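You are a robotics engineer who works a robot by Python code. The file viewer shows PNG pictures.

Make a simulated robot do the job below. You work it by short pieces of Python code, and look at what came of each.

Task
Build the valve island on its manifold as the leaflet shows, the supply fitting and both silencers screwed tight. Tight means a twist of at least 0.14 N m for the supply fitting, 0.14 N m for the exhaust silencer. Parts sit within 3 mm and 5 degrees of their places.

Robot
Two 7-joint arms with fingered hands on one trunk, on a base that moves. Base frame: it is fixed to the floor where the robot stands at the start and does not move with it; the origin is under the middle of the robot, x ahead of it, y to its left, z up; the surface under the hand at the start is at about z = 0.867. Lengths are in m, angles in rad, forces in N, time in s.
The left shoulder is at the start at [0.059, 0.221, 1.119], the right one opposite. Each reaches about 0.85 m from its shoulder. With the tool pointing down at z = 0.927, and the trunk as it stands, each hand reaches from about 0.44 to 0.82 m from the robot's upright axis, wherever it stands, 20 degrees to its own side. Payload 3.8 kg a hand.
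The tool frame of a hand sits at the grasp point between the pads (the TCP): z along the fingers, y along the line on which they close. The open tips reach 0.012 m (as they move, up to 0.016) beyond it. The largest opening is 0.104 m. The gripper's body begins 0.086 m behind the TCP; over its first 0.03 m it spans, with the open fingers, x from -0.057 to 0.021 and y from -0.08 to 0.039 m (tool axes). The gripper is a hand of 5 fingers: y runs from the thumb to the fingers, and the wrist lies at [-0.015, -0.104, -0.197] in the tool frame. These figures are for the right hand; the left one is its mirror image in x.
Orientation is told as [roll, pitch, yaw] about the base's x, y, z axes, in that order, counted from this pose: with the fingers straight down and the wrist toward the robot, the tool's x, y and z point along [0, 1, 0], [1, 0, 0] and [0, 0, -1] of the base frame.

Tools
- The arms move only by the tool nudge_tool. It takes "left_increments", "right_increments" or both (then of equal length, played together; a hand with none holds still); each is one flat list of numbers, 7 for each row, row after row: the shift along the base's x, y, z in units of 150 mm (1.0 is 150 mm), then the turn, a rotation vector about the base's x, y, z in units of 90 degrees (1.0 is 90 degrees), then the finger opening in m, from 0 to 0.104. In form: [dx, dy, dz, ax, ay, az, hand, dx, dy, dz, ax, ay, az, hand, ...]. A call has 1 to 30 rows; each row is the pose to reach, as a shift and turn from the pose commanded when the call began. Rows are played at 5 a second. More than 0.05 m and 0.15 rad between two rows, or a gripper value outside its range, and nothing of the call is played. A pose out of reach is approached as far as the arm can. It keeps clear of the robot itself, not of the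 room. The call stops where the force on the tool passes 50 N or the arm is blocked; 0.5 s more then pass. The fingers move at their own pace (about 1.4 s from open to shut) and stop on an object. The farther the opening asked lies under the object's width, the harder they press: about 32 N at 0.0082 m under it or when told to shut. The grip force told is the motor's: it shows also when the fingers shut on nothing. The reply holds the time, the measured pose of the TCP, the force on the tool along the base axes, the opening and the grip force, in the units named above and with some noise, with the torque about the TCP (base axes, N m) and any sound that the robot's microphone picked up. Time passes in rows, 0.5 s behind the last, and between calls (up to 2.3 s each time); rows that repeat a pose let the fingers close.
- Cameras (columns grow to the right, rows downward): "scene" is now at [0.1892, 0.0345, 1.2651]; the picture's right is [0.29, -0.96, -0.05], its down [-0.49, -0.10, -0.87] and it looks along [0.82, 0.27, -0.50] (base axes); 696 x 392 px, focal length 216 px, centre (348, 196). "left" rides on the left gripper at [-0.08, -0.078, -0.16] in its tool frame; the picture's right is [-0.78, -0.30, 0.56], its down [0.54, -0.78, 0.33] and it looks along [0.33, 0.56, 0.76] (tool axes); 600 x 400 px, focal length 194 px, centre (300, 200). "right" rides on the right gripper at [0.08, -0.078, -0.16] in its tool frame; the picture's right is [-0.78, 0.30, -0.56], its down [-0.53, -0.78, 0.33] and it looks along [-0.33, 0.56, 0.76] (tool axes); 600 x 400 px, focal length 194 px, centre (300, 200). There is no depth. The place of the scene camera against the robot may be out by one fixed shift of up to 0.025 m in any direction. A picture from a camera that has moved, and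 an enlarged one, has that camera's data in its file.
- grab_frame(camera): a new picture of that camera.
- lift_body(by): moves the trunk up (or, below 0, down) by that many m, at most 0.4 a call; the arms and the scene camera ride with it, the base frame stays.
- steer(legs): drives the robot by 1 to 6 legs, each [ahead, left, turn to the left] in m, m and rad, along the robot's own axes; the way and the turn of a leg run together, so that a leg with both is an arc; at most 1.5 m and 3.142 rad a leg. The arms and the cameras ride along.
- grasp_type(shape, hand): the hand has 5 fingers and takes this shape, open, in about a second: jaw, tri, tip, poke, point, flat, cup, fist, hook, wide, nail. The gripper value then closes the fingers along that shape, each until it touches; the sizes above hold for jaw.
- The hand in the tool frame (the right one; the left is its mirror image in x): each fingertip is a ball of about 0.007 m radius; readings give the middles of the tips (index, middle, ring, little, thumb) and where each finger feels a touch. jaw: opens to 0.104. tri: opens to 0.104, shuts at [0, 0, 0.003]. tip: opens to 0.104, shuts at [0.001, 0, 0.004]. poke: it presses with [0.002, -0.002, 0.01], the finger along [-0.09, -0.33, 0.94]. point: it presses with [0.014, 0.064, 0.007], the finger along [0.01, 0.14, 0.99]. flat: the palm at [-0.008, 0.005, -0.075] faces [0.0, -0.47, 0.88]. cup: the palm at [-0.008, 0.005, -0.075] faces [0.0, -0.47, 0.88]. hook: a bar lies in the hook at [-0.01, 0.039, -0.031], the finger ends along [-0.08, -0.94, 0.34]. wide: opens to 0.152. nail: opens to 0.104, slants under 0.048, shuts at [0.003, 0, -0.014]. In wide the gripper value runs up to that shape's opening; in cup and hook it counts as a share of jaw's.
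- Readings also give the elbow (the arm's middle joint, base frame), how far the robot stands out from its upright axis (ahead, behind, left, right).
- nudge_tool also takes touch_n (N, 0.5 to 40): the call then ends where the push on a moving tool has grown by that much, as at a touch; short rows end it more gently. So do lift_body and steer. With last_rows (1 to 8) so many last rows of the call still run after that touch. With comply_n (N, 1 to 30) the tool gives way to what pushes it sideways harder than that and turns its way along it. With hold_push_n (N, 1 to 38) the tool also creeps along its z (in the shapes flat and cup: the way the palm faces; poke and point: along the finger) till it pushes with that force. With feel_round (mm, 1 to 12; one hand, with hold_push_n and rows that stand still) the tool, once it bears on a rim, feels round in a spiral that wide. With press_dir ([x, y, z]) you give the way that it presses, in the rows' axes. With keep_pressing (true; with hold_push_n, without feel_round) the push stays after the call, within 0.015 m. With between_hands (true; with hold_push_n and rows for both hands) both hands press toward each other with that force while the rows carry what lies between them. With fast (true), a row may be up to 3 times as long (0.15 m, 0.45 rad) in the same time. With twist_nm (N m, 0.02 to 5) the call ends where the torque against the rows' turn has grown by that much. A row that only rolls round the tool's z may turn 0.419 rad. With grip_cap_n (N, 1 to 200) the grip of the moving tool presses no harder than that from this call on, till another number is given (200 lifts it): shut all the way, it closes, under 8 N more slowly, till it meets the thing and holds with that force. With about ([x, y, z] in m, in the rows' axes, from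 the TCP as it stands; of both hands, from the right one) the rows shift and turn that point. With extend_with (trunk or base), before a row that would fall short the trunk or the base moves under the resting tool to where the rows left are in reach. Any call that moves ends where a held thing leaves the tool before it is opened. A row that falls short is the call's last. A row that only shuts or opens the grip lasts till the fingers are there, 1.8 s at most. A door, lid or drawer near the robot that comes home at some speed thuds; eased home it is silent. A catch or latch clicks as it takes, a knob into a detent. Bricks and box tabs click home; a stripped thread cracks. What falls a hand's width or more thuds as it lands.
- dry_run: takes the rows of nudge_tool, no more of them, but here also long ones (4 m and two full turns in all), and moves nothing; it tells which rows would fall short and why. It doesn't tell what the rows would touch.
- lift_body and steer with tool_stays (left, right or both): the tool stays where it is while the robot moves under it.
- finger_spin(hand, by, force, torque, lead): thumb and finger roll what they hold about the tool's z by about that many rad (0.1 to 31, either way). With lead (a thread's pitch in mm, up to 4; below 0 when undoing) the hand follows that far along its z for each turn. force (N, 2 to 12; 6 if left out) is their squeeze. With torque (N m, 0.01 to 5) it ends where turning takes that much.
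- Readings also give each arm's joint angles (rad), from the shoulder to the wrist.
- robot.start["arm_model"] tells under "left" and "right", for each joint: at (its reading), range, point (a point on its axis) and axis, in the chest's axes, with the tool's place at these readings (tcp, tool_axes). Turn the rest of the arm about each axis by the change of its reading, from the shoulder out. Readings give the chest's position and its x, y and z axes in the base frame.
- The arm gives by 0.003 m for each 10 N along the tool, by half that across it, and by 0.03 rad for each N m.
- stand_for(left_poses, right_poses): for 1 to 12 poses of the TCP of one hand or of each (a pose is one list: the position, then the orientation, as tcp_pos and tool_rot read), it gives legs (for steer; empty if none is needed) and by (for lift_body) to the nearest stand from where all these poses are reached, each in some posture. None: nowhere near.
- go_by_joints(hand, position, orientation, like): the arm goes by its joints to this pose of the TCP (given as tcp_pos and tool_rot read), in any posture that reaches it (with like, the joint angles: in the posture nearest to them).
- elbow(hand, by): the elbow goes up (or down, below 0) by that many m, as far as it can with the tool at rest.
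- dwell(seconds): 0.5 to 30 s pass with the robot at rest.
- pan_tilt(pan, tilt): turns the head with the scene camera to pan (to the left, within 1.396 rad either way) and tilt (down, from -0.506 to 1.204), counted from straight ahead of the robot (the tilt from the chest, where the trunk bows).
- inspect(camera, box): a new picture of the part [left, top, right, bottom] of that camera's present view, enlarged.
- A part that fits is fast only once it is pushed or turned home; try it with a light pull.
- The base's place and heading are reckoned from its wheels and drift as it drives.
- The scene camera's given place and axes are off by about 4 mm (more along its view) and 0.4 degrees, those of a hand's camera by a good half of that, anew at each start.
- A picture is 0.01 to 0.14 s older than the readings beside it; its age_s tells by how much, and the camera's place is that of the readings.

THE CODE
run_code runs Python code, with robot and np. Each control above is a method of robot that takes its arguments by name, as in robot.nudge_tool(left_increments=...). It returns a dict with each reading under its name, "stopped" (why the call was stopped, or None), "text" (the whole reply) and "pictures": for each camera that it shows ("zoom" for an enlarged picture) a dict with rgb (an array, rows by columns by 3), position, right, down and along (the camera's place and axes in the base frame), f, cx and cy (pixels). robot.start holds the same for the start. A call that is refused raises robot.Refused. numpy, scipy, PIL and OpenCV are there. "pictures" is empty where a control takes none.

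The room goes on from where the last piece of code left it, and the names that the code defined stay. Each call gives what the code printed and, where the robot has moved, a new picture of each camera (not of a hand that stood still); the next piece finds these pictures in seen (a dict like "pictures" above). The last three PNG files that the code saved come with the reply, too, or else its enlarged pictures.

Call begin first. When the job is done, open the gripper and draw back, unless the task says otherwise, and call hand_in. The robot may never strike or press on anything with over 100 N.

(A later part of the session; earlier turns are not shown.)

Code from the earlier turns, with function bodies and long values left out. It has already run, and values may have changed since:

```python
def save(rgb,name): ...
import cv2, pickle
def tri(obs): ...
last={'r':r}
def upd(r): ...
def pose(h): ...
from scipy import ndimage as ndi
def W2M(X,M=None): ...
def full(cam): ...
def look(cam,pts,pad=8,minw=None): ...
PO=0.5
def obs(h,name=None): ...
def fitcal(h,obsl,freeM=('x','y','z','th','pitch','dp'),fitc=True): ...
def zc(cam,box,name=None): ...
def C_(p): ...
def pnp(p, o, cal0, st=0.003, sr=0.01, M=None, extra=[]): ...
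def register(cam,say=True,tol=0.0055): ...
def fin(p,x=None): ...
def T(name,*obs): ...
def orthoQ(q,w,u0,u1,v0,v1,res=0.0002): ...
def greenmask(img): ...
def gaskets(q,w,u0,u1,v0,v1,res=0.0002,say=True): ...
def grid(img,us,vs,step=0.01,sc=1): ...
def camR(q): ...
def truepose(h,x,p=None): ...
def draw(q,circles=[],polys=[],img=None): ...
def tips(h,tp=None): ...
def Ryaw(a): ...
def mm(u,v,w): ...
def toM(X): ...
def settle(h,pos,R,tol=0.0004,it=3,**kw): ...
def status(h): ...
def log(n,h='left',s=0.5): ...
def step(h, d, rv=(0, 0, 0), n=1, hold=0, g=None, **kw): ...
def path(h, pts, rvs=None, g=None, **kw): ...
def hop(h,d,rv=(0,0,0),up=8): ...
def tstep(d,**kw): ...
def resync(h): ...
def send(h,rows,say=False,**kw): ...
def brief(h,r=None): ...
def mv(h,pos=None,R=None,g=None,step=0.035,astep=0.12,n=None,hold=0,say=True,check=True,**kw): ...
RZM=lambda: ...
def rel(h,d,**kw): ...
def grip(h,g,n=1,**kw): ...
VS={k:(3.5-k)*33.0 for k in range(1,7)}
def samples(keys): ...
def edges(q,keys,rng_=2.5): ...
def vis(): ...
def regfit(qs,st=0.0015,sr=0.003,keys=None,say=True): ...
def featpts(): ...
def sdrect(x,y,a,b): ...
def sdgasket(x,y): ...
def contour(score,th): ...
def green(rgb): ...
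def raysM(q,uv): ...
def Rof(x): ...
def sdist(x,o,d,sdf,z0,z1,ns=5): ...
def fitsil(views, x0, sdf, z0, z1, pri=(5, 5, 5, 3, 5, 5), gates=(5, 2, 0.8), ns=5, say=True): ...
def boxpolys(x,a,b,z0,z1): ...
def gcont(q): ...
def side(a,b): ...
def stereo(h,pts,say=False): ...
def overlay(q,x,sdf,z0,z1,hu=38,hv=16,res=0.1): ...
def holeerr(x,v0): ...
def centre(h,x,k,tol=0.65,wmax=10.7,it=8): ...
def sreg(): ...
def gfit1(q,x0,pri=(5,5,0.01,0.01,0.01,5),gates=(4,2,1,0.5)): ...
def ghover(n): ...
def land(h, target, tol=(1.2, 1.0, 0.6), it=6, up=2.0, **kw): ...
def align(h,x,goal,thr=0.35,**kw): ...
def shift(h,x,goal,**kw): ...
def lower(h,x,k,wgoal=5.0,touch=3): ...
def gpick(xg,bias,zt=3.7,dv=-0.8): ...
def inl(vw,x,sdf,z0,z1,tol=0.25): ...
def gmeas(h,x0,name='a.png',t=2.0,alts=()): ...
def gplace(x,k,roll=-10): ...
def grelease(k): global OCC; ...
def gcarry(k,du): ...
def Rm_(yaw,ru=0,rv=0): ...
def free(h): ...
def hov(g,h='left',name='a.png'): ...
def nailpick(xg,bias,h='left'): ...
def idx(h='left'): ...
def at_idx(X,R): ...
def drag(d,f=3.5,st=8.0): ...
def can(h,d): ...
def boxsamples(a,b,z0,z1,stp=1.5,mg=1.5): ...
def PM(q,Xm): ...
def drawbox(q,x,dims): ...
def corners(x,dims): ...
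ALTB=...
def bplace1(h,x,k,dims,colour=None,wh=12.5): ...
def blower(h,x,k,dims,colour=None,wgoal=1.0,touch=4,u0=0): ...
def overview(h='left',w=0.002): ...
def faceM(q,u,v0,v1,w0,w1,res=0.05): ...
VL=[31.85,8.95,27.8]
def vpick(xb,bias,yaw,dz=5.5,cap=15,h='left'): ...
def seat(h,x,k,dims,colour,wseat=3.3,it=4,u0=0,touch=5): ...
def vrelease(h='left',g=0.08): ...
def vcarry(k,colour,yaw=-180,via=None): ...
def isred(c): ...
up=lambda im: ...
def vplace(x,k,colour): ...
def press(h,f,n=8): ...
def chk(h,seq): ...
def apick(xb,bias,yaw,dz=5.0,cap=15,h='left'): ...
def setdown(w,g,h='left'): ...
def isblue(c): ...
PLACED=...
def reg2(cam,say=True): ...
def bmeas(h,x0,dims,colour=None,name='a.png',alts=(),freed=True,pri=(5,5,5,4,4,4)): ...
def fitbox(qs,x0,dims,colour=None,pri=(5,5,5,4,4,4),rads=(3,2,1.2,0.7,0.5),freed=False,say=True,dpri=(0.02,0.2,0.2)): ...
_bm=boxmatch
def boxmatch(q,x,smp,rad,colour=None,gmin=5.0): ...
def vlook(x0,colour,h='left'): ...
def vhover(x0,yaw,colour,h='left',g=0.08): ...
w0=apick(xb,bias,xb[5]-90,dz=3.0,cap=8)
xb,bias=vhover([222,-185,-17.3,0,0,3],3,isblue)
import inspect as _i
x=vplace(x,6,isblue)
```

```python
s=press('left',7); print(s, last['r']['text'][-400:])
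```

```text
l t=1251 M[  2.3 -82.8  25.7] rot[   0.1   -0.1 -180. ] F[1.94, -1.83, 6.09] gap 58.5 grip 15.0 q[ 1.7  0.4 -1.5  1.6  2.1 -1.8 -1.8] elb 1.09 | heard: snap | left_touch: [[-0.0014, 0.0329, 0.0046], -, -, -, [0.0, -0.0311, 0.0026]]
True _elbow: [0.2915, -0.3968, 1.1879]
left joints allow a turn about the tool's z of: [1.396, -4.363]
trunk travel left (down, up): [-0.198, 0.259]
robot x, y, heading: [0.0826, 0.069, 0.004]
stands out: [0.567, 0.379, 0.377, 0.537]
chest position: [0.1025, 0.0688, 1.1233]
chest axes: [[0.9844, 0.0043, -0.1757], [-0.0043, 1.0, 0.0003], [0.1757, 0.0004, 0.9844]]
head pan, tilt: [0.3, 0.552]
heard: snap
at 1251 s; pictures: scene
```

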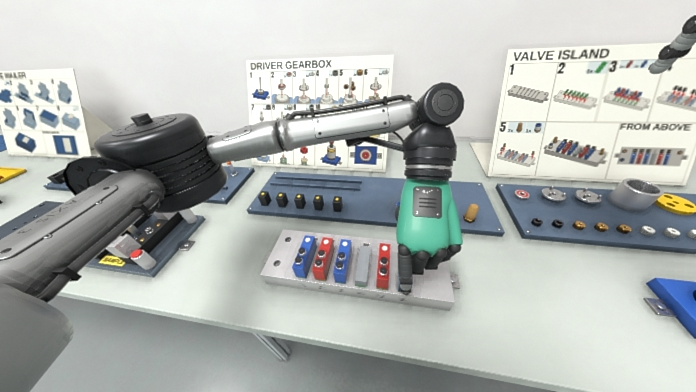

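```python
vrelease(); PLACED.append(([0,VS[6],3.25,0,0,0],VL,isblue)); brief('left')
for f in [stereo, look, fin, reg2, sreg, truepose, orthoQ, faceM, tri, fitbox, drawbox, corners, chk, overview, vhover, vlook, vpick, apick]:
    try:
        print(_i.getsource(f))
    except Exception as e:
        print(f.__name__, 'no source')
```

```text
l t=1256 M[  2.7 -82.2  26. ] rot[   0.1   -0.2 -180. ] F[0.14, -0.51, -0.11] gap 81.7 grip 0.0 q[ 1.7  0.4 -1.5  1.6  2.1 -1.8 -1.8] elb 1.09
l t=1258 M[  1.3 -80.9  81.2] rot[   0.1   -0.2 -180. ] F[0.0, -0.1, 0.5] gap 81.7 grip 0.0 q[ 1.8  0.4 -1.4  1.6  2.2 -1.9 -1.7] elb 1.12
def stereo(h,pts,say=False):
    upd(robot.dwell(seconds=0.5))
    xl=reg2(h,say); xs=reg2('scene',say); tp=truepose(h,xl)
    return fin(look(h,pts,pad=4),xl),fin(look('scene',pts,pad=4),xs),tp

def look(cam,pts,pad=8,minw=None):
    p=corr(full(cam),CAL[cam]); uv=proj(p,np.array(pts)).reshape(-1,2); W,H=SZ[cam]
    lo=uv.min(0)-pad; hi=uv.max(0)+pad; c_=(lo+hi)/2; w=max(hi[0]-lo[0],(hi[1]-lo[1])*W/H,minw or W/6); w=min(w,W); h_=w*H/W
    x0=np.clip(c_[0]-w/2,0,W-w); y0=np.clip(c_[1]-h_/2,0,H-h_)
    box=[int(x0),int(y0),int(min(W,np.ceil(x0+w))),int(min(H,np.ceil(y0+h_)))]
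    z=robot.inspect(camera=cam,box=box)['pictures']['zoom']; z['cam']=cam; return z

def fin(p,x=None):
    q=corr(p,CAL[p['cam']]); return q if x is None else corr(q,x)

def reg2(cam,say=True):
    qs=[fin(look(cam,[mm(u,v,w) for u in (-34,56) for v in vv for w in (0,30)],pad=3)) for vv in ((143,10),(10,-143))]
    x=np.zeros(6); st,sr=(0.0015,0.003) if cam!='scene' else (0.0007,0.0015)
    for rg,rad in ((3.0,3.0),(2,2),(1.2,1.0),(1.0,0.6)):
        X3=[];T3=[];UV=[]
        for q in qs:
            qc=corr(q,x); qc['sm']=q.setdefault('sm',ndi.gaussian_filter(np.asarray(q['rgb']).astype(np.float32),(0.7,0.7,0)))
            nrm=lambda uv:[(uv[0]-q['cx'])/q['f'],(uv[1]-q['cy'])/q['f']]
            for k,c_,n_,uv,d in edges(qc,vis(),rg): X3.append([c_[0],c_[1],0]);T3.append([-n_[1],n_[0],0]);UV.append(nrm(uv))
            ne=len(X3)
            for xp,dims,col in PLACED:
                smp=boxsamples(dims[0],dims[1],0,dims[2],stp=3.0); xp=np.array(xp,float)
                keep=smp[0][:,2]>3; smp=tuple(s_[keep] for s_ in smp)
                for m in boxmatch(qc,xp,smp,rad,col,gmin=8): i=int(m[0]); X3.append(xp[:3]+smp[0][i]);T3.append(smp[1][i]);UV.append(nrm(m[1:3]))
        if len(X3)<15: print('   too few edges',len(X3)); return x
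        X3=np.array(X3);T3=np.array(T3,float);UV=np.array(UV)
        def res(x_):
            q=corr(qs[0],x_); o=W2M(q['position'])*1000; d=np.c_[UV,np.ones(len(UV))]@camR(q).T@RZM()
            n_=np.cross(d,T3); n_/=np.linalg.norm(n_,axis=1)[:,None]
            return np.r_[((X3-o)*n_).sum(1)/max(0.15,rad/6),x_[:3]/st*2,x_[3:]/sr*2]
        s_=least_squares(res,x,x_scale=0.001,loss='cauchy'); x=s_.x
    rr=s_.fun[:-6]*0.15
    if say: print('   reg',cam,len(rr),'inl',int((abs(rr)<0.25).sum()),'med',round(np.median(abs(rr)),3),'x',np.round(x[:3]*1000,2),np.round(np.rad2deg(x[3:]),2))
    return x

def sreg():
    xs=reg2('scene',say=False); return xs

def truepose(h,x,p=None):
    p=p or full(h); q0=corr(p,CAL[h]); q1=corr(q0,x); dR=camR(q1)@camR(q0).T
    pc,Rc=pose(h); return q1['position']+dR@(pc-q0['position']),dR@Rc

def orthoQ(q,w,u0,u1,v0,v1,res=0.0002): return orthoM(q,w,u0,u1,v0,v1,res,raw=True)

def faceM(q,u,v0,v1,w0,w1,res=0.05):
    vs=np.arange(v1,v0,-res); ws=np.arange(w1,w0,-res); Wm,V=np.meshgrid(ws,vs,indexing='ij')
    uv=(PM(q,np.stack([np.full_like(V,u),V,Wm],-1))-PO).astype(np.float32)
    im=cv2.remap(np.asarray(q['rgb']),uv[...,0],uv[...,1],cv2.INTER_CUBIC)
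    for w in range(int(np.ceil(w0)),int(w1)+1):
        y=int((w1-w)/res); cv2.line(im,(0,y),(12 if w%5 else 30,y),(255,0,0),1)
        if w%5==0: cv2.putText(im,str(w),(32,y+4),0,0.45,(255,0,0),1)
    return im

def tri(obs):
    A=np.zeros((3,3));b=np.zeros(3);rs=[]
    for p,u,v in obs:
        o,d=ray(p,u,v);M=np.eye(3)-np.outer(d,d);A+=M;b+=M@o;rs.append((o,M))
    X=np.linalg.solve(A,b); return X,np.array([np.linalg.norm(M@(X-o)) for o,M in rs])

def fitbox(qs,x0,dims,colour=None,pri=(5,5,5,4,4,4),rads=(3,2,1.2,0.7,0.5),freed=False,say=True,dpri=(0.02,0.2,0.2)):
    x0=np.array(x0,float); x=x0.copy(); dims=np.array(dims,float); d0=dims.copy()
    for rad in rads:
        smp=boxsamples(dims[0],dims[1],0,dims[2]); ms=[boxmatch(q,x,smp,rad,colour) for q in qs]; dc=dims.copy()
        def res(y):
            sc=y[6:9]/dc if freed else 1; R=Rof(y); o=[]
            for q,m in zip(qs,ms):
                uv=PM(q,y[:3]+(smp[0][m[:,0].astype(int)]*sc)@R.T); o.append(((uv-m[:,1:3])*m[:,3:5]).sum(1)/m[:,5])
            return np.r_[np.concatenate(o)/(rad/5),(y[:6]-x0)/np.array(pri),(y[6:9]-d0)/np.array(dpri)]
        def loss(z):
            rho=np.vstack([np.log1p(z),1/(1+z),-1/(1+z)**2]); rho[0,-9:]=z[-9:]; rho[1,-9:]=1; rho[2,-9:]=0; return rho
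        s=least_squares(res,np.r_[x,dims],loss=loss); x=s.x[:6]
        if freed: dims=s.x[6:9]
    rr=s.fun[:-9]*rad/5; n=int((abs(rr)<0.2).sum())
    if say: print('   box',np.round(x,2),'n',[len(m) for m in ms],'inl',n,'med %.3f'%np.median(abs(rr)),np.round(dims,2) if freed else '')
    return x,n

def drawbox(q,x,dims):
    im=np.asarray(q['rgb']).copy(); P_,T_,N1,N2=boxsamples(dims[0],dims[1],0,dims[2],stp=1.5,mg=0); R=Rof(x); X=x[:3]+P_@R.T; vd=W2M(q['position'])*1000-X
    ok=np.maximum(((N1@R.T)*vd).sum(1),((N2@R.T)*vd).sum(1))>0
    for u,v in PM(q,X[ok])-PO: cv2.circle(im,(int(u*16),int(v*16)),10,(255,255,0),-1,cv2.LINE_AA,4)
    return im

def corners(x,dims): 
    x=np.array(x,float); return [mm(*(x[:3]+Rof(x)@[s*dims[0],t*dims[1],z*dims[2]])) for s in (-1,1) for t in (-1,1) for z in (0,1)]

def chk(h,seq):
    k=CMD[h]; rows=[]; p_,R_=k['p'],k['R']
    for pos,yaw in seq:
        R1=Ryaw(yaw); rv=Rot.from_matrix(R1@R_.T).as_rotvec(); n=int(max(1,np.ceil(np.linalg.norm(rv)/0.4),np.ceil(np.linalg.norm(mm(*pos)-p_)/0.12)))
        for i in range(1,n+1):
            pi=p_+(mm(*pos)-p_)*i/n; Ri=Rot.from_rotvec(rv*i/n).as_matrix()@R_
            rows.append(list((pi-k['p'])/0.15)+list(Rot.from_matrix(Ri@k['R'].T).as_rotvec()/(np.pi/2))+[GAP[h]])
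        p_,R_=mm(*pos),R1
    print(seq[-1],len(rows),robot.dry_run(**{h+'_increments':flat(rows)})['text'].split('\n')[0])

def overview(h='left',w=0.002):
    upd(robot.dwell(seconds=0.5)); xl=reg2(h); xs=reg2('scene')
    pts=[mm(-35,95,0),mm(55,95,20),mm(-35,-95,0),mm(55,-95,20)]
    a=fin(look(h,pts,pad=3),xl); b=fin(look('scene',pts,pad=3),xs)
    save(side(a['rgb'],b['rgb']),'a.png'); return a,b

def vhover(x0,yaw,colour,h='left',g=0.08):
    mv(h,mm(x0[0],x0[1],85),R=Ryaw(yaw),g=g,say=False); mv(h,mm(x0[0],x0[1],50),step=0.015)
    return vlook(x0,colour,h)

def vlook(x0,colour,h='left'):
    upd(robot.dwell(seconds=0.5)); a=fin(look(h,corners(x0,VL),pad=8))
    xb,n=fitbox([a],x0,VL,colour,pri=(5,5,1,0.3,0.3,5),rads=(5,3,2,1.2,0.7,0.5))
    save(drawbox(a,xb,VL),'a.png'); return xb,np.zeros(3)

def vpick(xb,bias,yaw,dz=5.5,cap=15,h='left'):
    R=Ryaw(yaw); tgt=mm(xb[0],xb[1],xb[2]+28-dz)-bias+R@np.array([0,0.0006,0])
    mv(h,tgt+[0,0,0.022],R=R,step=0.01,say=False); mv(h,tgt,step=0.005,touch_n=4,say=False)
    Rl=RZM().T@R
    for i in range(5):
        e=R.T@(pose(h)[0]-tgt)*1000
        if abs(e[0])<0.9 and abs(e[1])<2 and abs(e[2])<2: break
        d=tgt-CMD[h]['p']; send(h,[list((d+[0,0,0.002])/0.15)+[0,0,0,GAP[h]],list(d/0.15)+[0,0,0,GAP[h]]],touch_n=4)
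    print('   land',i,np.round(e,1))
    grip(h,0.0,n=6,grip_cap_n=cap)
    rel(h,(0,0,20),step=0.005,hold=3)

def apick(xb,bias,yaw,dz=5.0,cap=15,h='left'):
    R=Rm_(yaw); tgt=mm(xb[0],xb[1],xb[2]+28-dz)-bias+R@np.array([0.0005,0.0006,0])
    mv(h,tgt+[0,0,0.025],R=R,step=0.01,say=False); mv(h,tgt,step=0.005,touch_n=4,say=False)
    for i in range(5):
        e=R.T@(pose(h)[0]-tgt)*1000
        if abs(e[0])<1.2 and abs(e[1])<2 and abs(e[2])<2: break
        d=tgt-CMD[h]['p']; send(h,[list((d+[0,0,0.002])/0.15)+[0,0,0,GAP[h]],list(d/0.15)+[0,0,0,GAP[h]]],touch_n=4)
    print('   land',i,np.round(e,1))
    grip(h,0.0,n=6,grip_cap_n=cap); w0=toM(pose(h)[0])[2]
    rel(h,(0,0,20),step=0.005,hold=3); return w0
at 1258 s; pictures: scene, left
```

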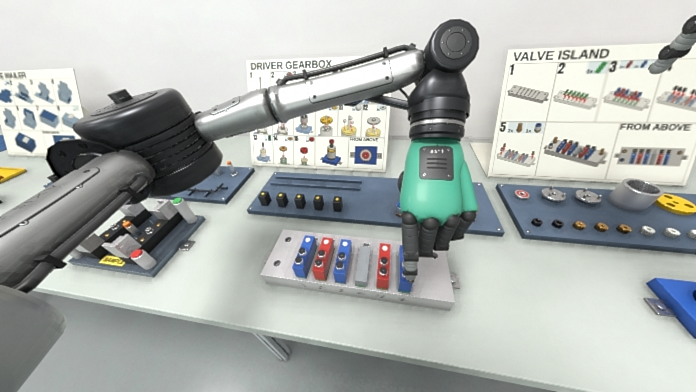

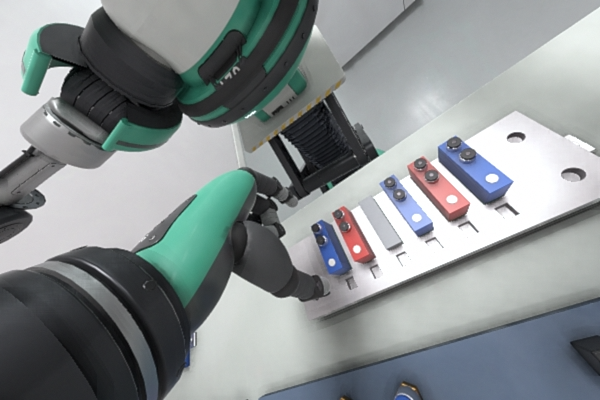

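```python
z1=robot.inspect(camera='scene',box=[490,105,606,170])['pictures']['zoom']
z2=robot.inspect(camera='scene',box=[580,115,696,180])['pictures']['zoom']
z3=robot.inspect(camera='scene',box=[595,55,696,120])['pictures']['zoom']
z4=robot.inspect(camera='scene',box=[245,170,361,235])['pictures']['zoom']
up=lambda im,f=1.0:cv2.resize(np.asarray(im),None,fx=f,fy=f,interpolation=cv2.INTER_CUBIC)
save(side(z1['rgb'],z2['rgb']),'a.png'); save(side(z3['rgb'],z4['rgb']),'b.png')
```

```text
at 1260 s; pictures: a.png, b.png
```

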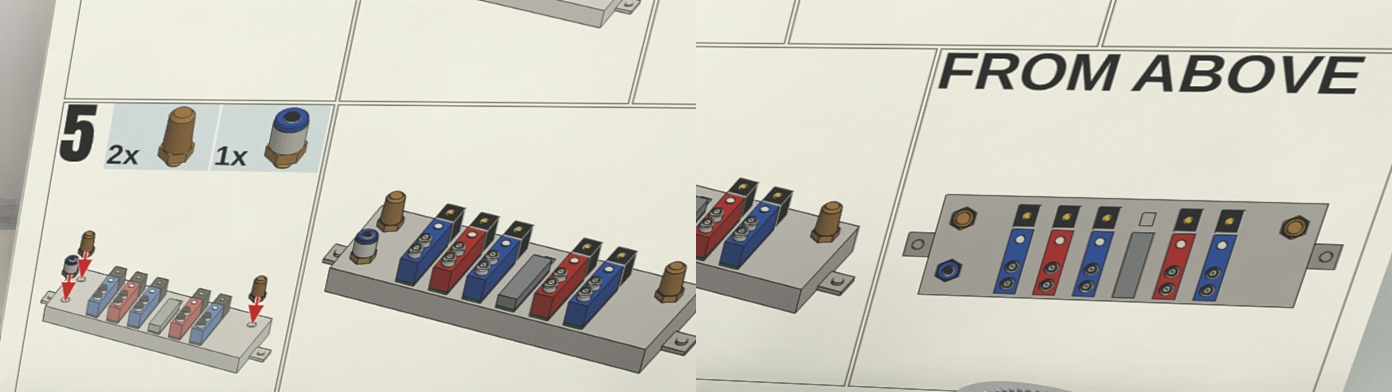

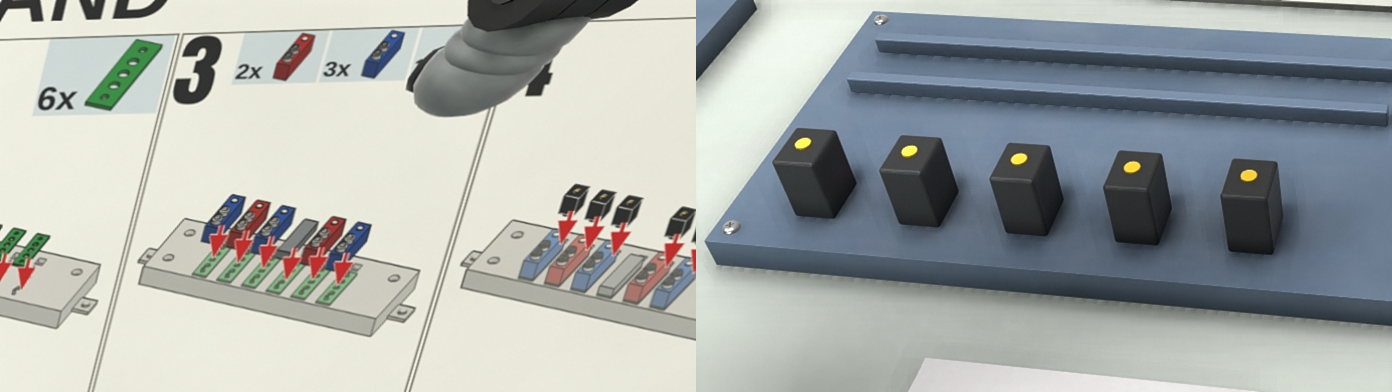

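```python
print(ALTB)
mv('left',mm(60,0,100),R=Ryaw(-135),g=0.05)
mv('left',mm(152,60,70),R=Ryaw(-90))
```

```text
[(0, 0, 0, 0, 6, 0), (0, 0, 0, 0, -6, 0), (0, 2, 0, 0, 0, 0), (0, -2, 0, 0, 0, 0), (2, 0, 0, 0, 0, 0), (-2, 0, 0, 0, 0, 0), (0, 0, 2, 0, 0, 0), (0, 0, -2, 0, 0, 0)]
l t=1264 M[60.   0.  98.4] rot[  -0.1   -0.1 -135. ] F[0.6, 0.1, -0.7] gap 48.9 grip 0.1 q[ 1.8  0.8 -1.4  1.7  2.2 -1.6 -1.3] elb 1.12
l t=1266 M[153.   60.   67.6] rot[ -0.2   0.2 -89.8] F[-0.6, -0.1, -0.4] gap 48.9 grip 0.0 q[ 1.8  1.  -1.5  1.6  2.1 -1.3 -0.9] elb 1.12
at 1266 s; pictures: scene, left
```

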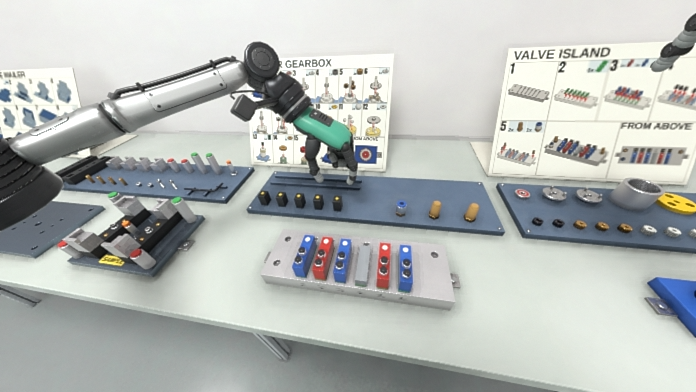

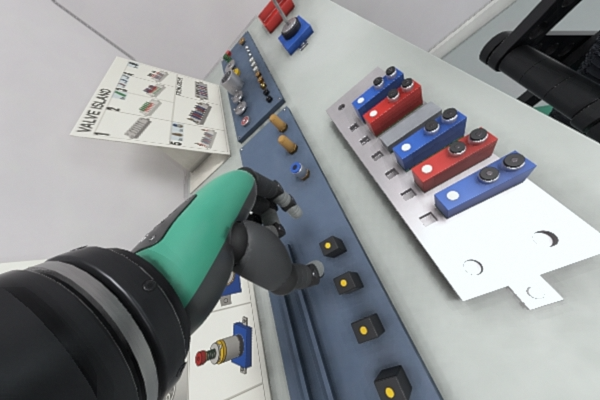

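```python
upd(robot.dwell(seconds=0.5)); xl=reg2('left'); xs=reg2('scene')
CL=[11,9,29.6]
def ydot(q):
    im=np.asarray(q['rgb']).astype(float); m=(im[...,0]>150)&(im[...,1]>100)&(im[...,2]<0.5*im[...,1])
    lab,n=ndi.label(m); out=[]
    for i in range(1,n+1):
        yy,xx=np.nonzero(lab==i)
        if len(yy)>30: out.append((xx.mean(),yy.mean(),len(yy)))
    return out
ims=[]
COIL={}
for v in (60,105,150,195):
    x0=np.array([152,v,-17,0,0,0.]); a=fin(look('left',corners(x0,CL),pad=4),xl); b=fin(look('scene',corners(x0,CL),pad=4),xs)
    xb,n=fitbox([a,b],x0,CL,None,pri=(5,5,0.3,0.3,0.3,3),freed=True,dpri=(2,2,2))
    pk=lambda q:min(ydot(q),key=lambda t:np.linalg.norm(PM(q,np.array([152,v,12.6]))-t[:2]))
    da,db=pk(a),pk(b); X,e=tri([(a,da[0]+PO,da[1]+PO),(b,db[0]+PO,db[1]+PO)]); print(v,np.round(toM(X),2),np.round(e*1000,2))
    ims.append(side(drawbox(a,xb,CL)[:,100:500],drawbox(b,xb,CL)[:,200:500])); COIL[v]=xb
save(np.vstack([side(ims[0],ims[1]),side(ims[2],ims[3])]),'a.png')
```

```text
   reg left 585 inl 538 med 0.098 x [-1.22  0.41  2.22] [ 0.1   0.27 -0.05]
   reg scene 515 inl 458 med 0.098 x [-0.13 -0.3  -0.17] [-0.02  0.02  0.01]
   box [151.77  59.89 -17.71  -0.02   0.27   0.04] n [94, 109] inl 162 med 0.082 [10.39  8.64 29.02]
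60 [151.8   59.97  12.66] [0.03 0.03]
   box [151.5  105.   -17.29  -0.26   0.33  -0.87] n [109, 89] inl 170 med 0.045 [10.44  8.77 28.99]
105 [151.73 104.95  12.87] [0.03 0.03]
   box [151.45 149.69 -17.15  -0.39   0.5    0.02] n [76, 112] inl 169 med 0.052 [10.53  8.51 28.73]
150 [151.67 149.83  12.9 ] [0.02 0.02]
   box [151.37 194.43 -16.96  -0.32   0.24  -0.03] n [78, 111] inl 161 med 0.066 [10.53  8.44 28.79]
195 [151.6  194.68  13.  ] [0.1 0.1]
at 1273 s; pictures: scene, a.png
```

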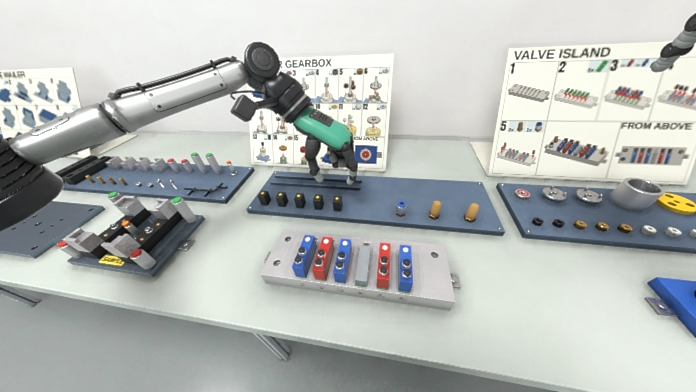

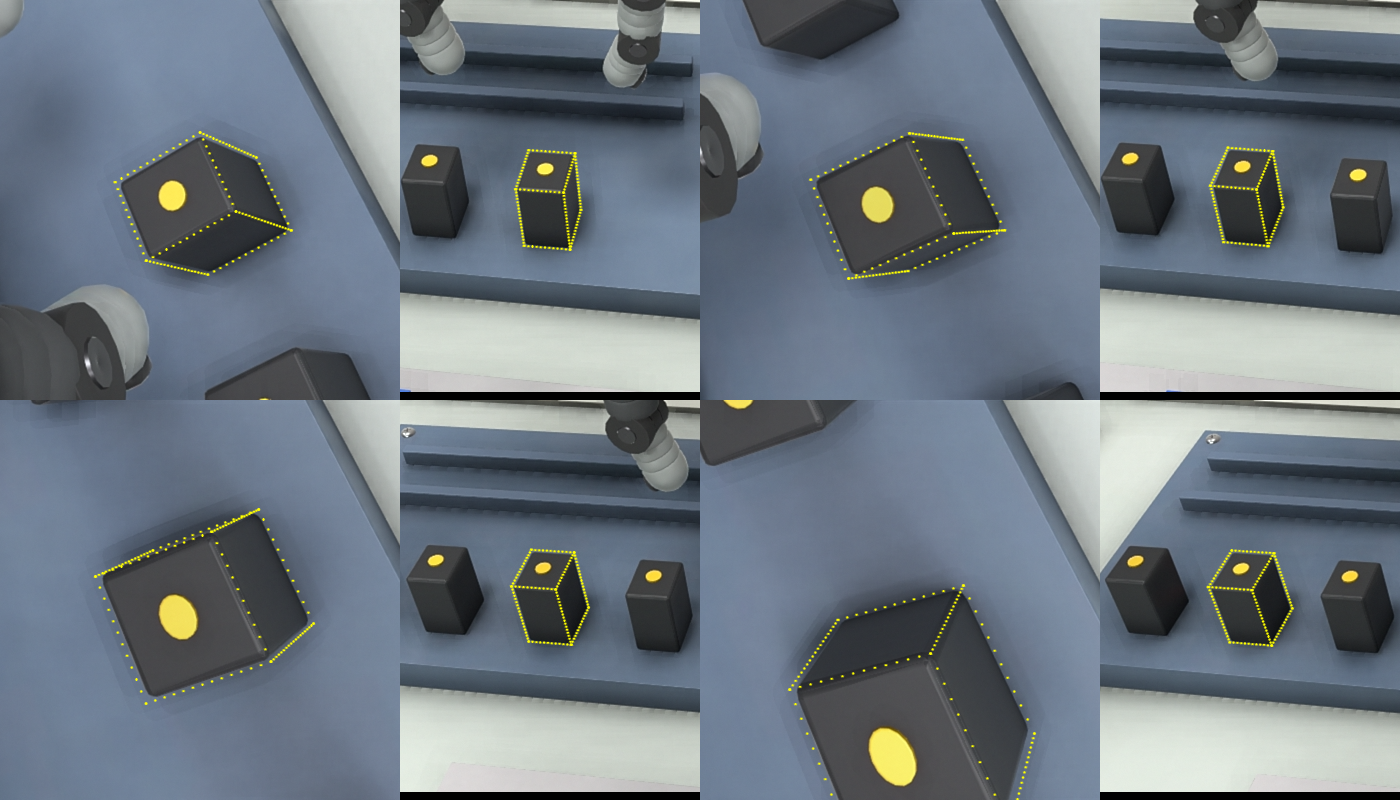

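```python
CL=[10.5,8.6,29.2]
tp=truepose('left',xl); bias=tp[0]-pose('left')[0]; print(np.round(RZM().T@bias*1000,2))
grip('left',0.027,n=2,grip_cap_n=8)
mv('left',mm(151.7,60,30),step=0.012,hold=2)
print(tips('left'))
def fview(c,name='a.png',r=30):
    pts=[mm(c[0]+a,c[1]+b,c[2]+d) for a in (-12,12) for b in (-r,r) for d in (-25,25)]
    a,b,tp=stereo('left',pts); save(side(a['rgb'],b['rgb']),name); print('   true tcp',np.round(toM(tp[0]),2),'read',np.round(toM(pose('left')[0]),2)); return a,b,tp
a,b,tp=fview((151.7,60,15))
```

```text
[ 0.98 -1.29 -1.61]
l t=1277 M[153.   59.8  67.5] rot[ -0.1   0.3 -90. ] F[-0.09, -0.09, -0.01] gap 27.2 grip 0.1 q[ 1.8  1.  -1.5  1.6  2.1 -1.3 -0.9] elb 1.12
l t=1279 M[151.   59.2  29.4] rot[ -0.1   0.3 -90. ] F[-0.25, 0.2, -0.02] gap 27.7 grip 0.1 q[ 1.7  1.  -1.5  1.7  2.  -1.2 -0.9] elb 1.11
(array([0.6011, 0.2328, 0.9173]), array([0.5953, 0.274 , 0.9184]))
   true tcp [150.77  58.67  28.62] read [151.06  59.23  29.32]
at 1282 s; pictures: scene, left, a.png
```

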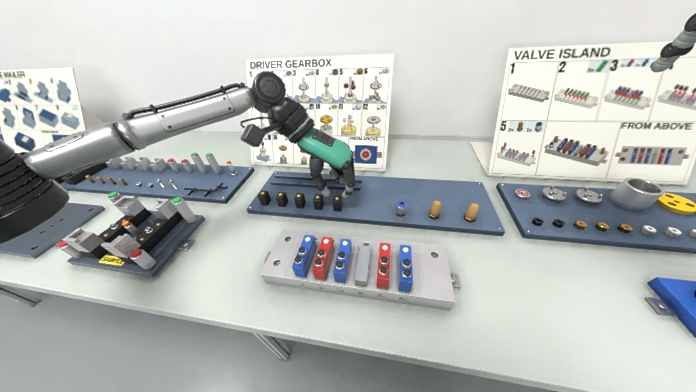

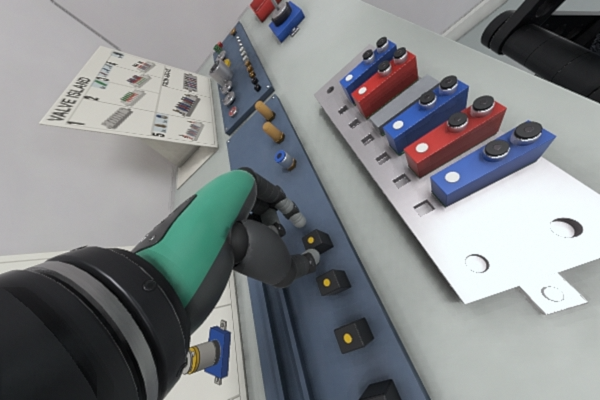

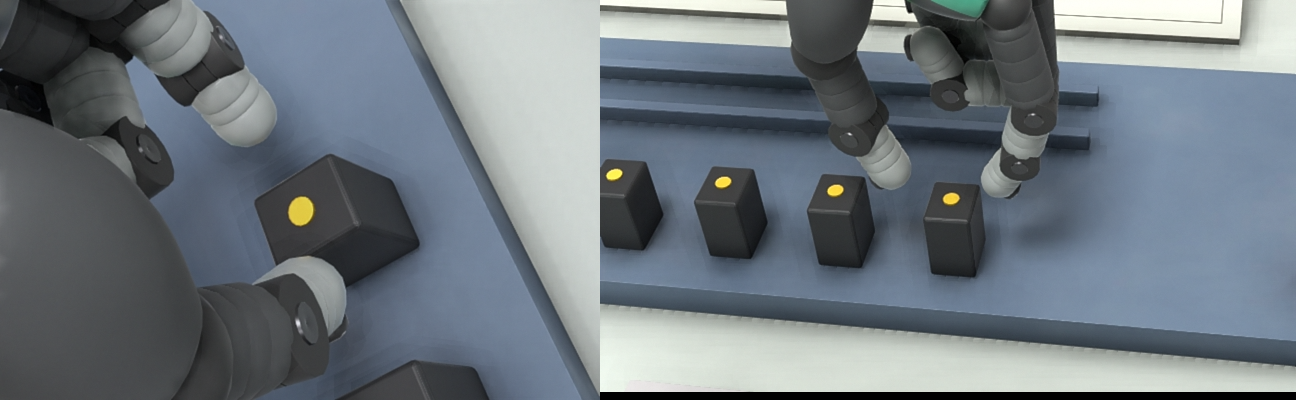

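```python
print([np.round(toM(t),1) for t in tips('left',tp)], last['r']['left_fingertips'])
bias=tp[0]-pose('left')[0]
tgt=mm(151.7,60,11.5)-bias
mv('left',tgt,step=0.004,touch_n=3); land('left',tgt,tol=(1.0,1.0,0.8),touch_n=3)
a,b,tp=fview((151.7,60,5)); print([np.round(toM(t),1) for t in tips('left',tp)])
```

```text
[array([150.4,  38.4,  24.8]), array([149.8,  80. ,  26. ])] [[-0.0004, 0.0203, 0.0037], [0.0082, -0.004, -0.0467], [0.0259, -0.0065, -0.0557], [0.0375, -0.009, -0.0611], [-0.0009, -0.0213, 0.0028]]
l t=1286 M[151.9  61.3  11.7] rot[ -0.1   0.3 -90. ] F[-0.1, -0.2, 0.1] gap 27.7 grip 0.0 q[ 1.6  1.  -1.5  1.7  2.  -1.2 -0.9] elb 1.10
   land 0 [-0.   0.8 -0.5]
   true tcp [153.2   60.83  10.17] read [151.83  61.35  11.82]
[array([152.8,  40.6,   6.3]), array([152.3,  82.2,   7.6])]
at 1289 s; pictures: scene, left, a.png
```

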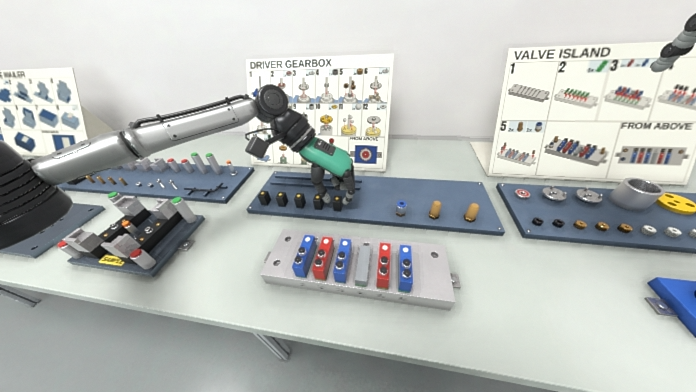

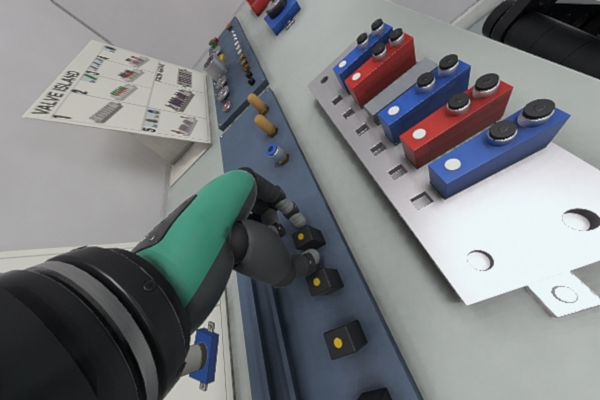

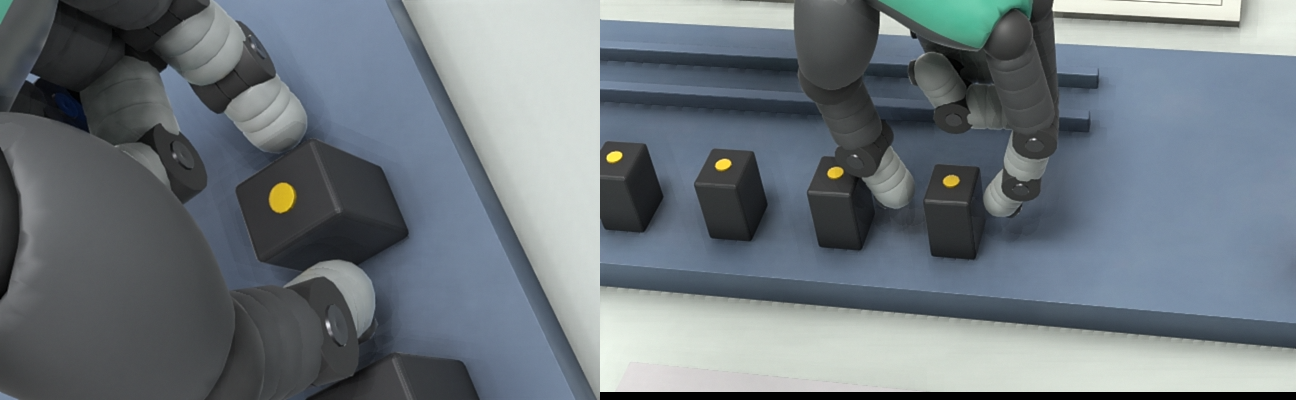

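```python
grip('left',0.0,n=6,grip_cap_n=8)
rel('left',(0,0,24),step=0.003,hold=2,touch_n=8)
a,b,tp=fview((151.7,60,12)); print([np.round(toM(t),1) for t in tips('left',tp)])
```

```text
l t=1293 M[151.8  61.2  11.9] rot[ -0.1   0.3 -90. ] F[-0.12, 0.12, 0.14] gap 12.5 grip 8.3 q[ 1.6  1.  -1.5  1.7  2.  -1.2 -0.9] elb 1.10 | left_touch: [[0.0, 0.0099, 0.0047], -, -, -, [-0.0001, -0.0075, 0.0031]]
l t=1296 M[151.4  61.1  36.6] rot[ -0.1   0.3 -90. ] F[0.02, -0.22, -0.29] gap 14.1 grip 8.2 q[ 1.7  1.  -1.4  1.7  2.  -1.2 -0.9] elb 1.11 | left_touch: [[-0.0004, 0.009, 0.004], -, -, -, [-0.0004, -0.0089, 0.003]]
   true tcp [152.34  59.9   35.85] read [151.3   61.11  36.52]
[array([152.9,  45.4,  31.5]), array([151.8,  73.8,  32.6])]
at 1299 s; pictures: scene, left, a.png
```

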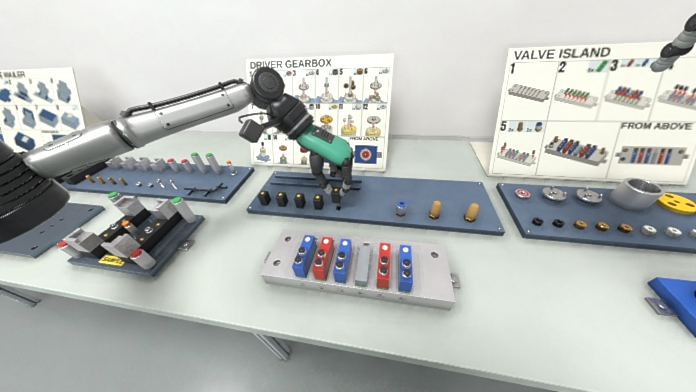

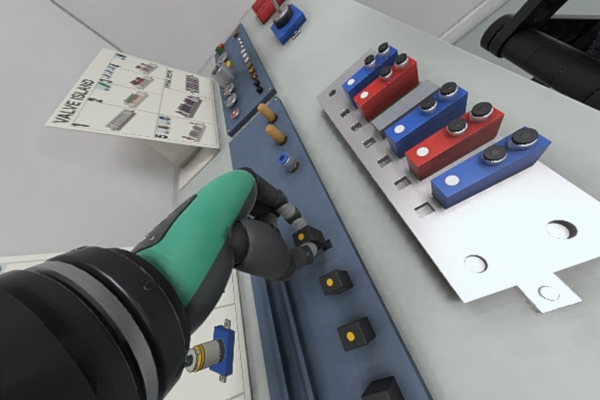

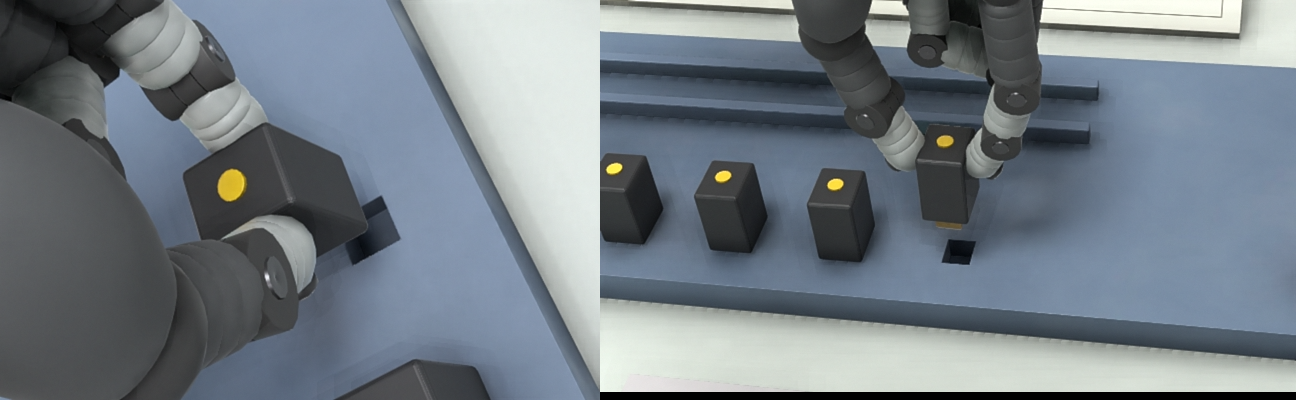

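```python
isdark=lambda c: max(c)<110 and max(c)-min(c)<22
rel('left',(0,0,16),step=0.008,say=False)
mv('left',mm(46.5,-82.5+1,52),step=0.02,say=False)
mv('left',mm(45,-82.5+1,44),step=0.004,hold=2)
x=bmeas('left',[45,-82.5,15,0,0,0],CL,isdark,alts=ALTB,freed=False)
```

```text
l t=1306 M[ 44.4 -81.   43.8] rot[ -0.1  -0.1 -89.9] F[-0.12, 0.28, -0.68] gap 13.6 grip 7.9 q[ 1.8  0.9 -1.5  2.   1.8 -1.  -0.4] elb 1.12 | left_touch: [[-0.0018, 0.0089, 0.0043], -, -, -, [-0.0009, -0.0084, 0.003]]
   box [ 45.25 -80.32  14.49  -0.15  -0.16  -2.75] inl 83 from read tcp [  0.72   0.75 -29.23]
at 1309 s; pictures: scene, left, a.png
```

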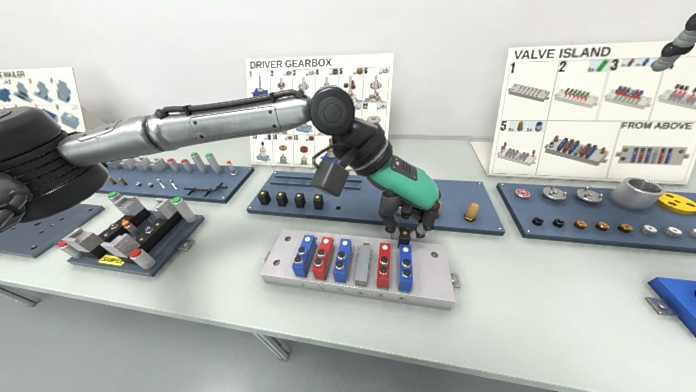

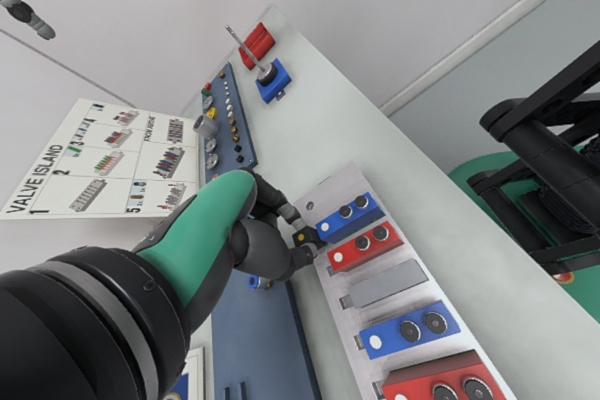

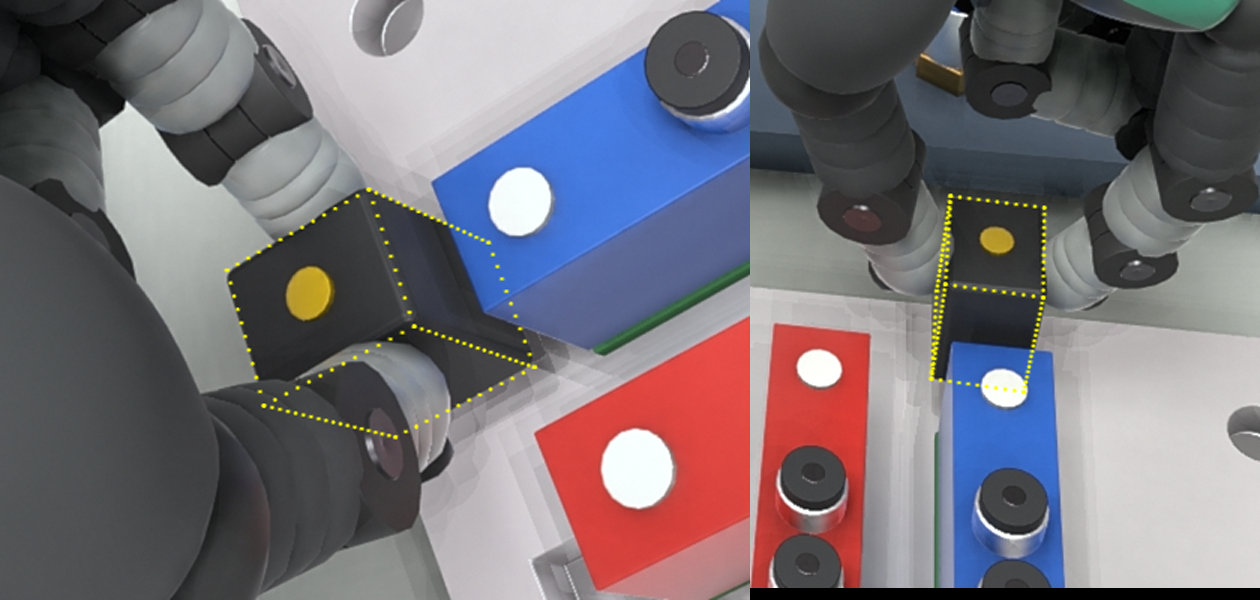

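```python
def cdot(x):
    a,b=last['ab']; c=x[:3]+Rof(x)@[0,0,29.9]
    def pk(q):
        im=np.asarray(q['rgb']).astype(float); m=(im[...,0]>110)&(im[...,1]>70)&(im[...,2]<0.5*im[...,1])&(im[...,1]>0.6*im[...,0])
        lab,n=ndi.label(m); o=[]
        for i in range(1,n+1):
            yy,xx=np.nonzero(lab==i)
            if len(yy)>30: o.append((xx.mean(),yy.mean()))
        return min(o,key=lambda t:np.linalg.norm(PM(q,c)-t))
    da,db=pk(a),pk(b); X,e=tri([(a,da[0]+PO,da[1]+PO),(b,db[0]+PO,db[1]+PO)]); print('   dot',np.round(toM(X),2),np.round(e*1000,2),'model',np.round(c,2)); return toM(X)
def cmeas(x0,pri=(5,5,5,3,3,4)):
    x=bmeas('left',x0,CL,isdark,alts=ALTB[2:],freed=False,pri=pri)
    try: cdot(x)
    except Exception as e: print('   no dot',e)
    return x
cdot(x); U0=44.9
align('left',x,[U0,VS[6],12,0,0,0],n=2,hold=1)
x=cmeas([U0,VS[6],12,0,0,0])
```

```text
dot [ 45.08 -80.34  45.19] [0.05 0.05] model [ 45.18 -80.24  44.39]
l t=1312 M[ 44.  -81.5  40.9] rot[  0.1   0.  -87.5] F[0.2, 0.3, 0.4] gap 13.1 grip 8.0 q[ 1.8  0.9 -1.5  2.   1.8 -1.  -0.3] elb 1.12 | left_touch: [[-0.0003, 0.0092, 0.0033], -, -, -, [-0.0007, -0.0091, 0.0025]]
   box [ 44.53 -81.7   12.12   1.09   0.35   2.32] inl 105 from read tcp [  0.58  -0.   -28.8 ]
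   dot [ 44.64 -82.2   42.68] [0. 0.] model [ 44.74 -82.26  42.01]
at 1315 s; pictures: scene, a.png
```

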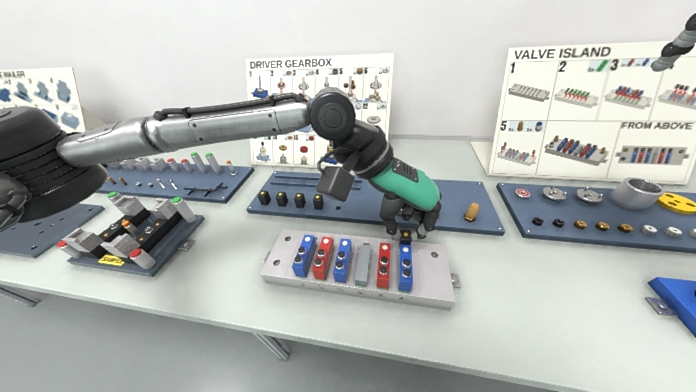

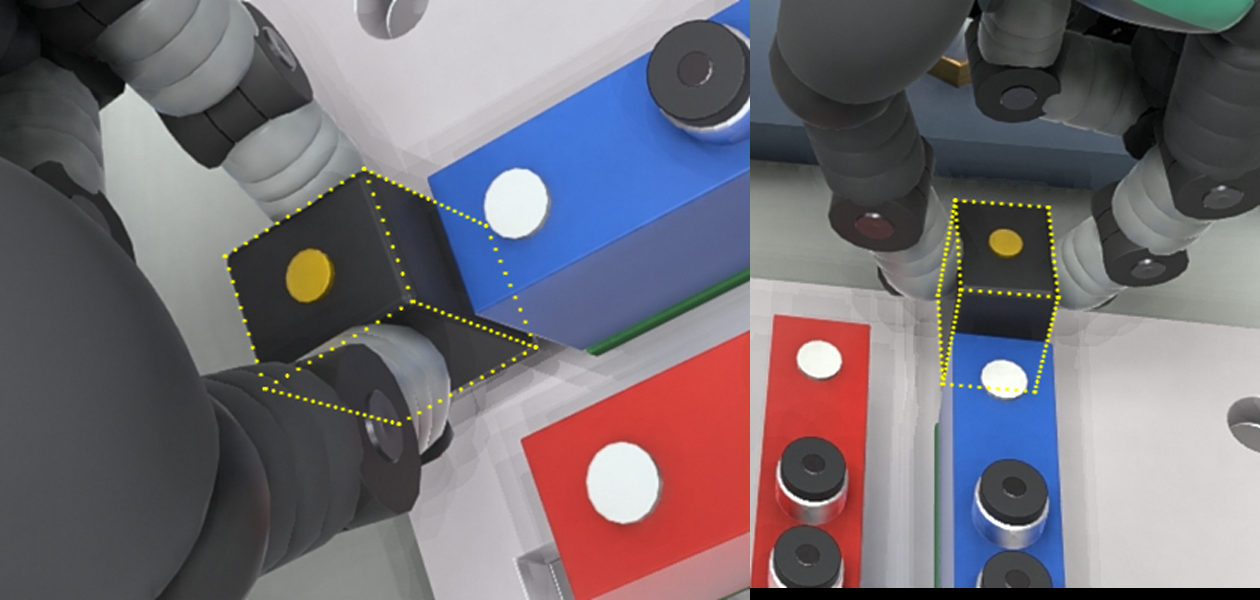

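```python
def clower(x,k,wgoal=-1.0,touch=3):
    off=toM(pose('left')[0])-x[:3]; last['dz']=off[2]
    mv('left',mm(*(np.array([U0,VS[k],wgoal])+off)),step=0.0012,touch_n=touch)
    x0=np.r_[toM(pose('left')[0])-off,0,0,0]; x0[2]=max(x0[2],0)
    return cmeas(x0)
x[1]=-82.0
x=clower(x,6)
```

```text
l t=1320 M[ 44.7 -82.5  29.3] rot[  0.1   0.  -87.5] F[-0.3, -0.1, 0.4] gap 13.0 grip 8.1 q[ 1.7  0.9 -1.6  2.   1.7 -1.  -0.3] elb 1.12 STOPPED: stopped in row 12 (left hand): the force on the tool changed by as much as was asked; the commanded pose now lies on the row's line, as far along as the tool got | left_touch: [[0.0002, 0.0086, 0.0037], -, -, -, [-0.0001, -0.009, 0.0028]]
   box [ 43.32 -82.13   0.41   0.5    4.23   0.85] inl 102 from read tcp [ -1.34   0.37 -28.91]
   dot [ 44.78 -82.23  30.93] [0.01 0.01] model [ 45.52 -82.35  30.23]
at 1324 s; pictures: scene, left, a.png
```

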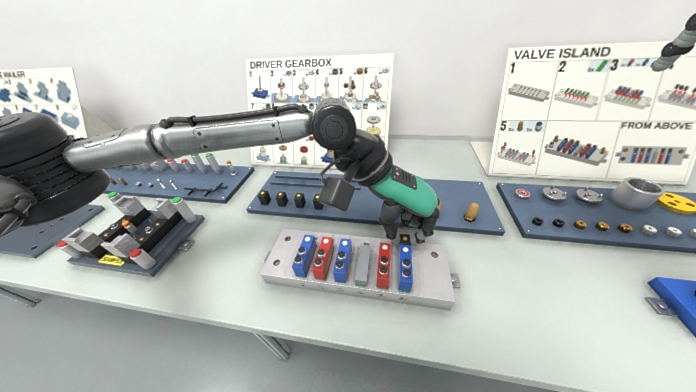

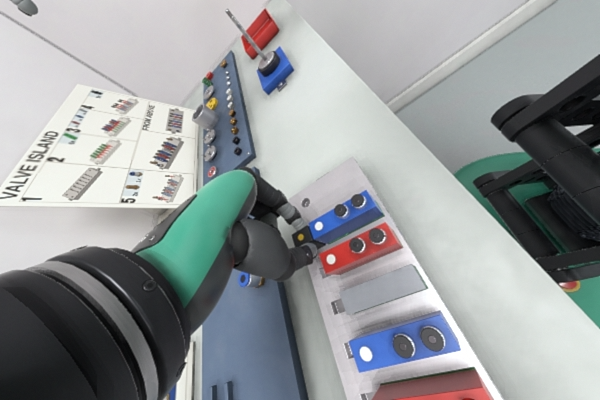

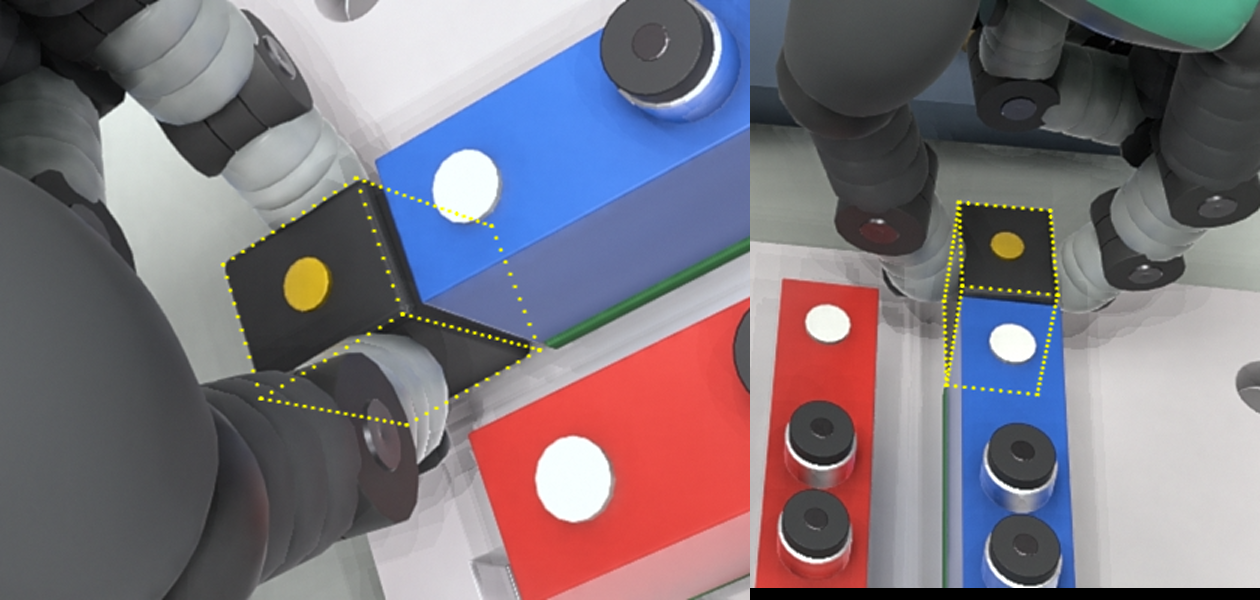

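```python
s=press('left',7); print(s)
```

```text
l t=1328 M[ 45.1 -83.   28.8] rot[  0.2  -0.1 -87.5] F[-0.26, 0.21, 6.04] gap 13.3 grip 8.4 q[ 1.7  0.9 -1.6  2.   1.7 -1.  -0.3] elb 1.11 | heard: snap | left_touch: [[-0.0001, 0.0091, 0.0041], -, -, -, [-0.0004, -0.0085, 0.0034]]
True
at 1328 s; pictures: scene
```

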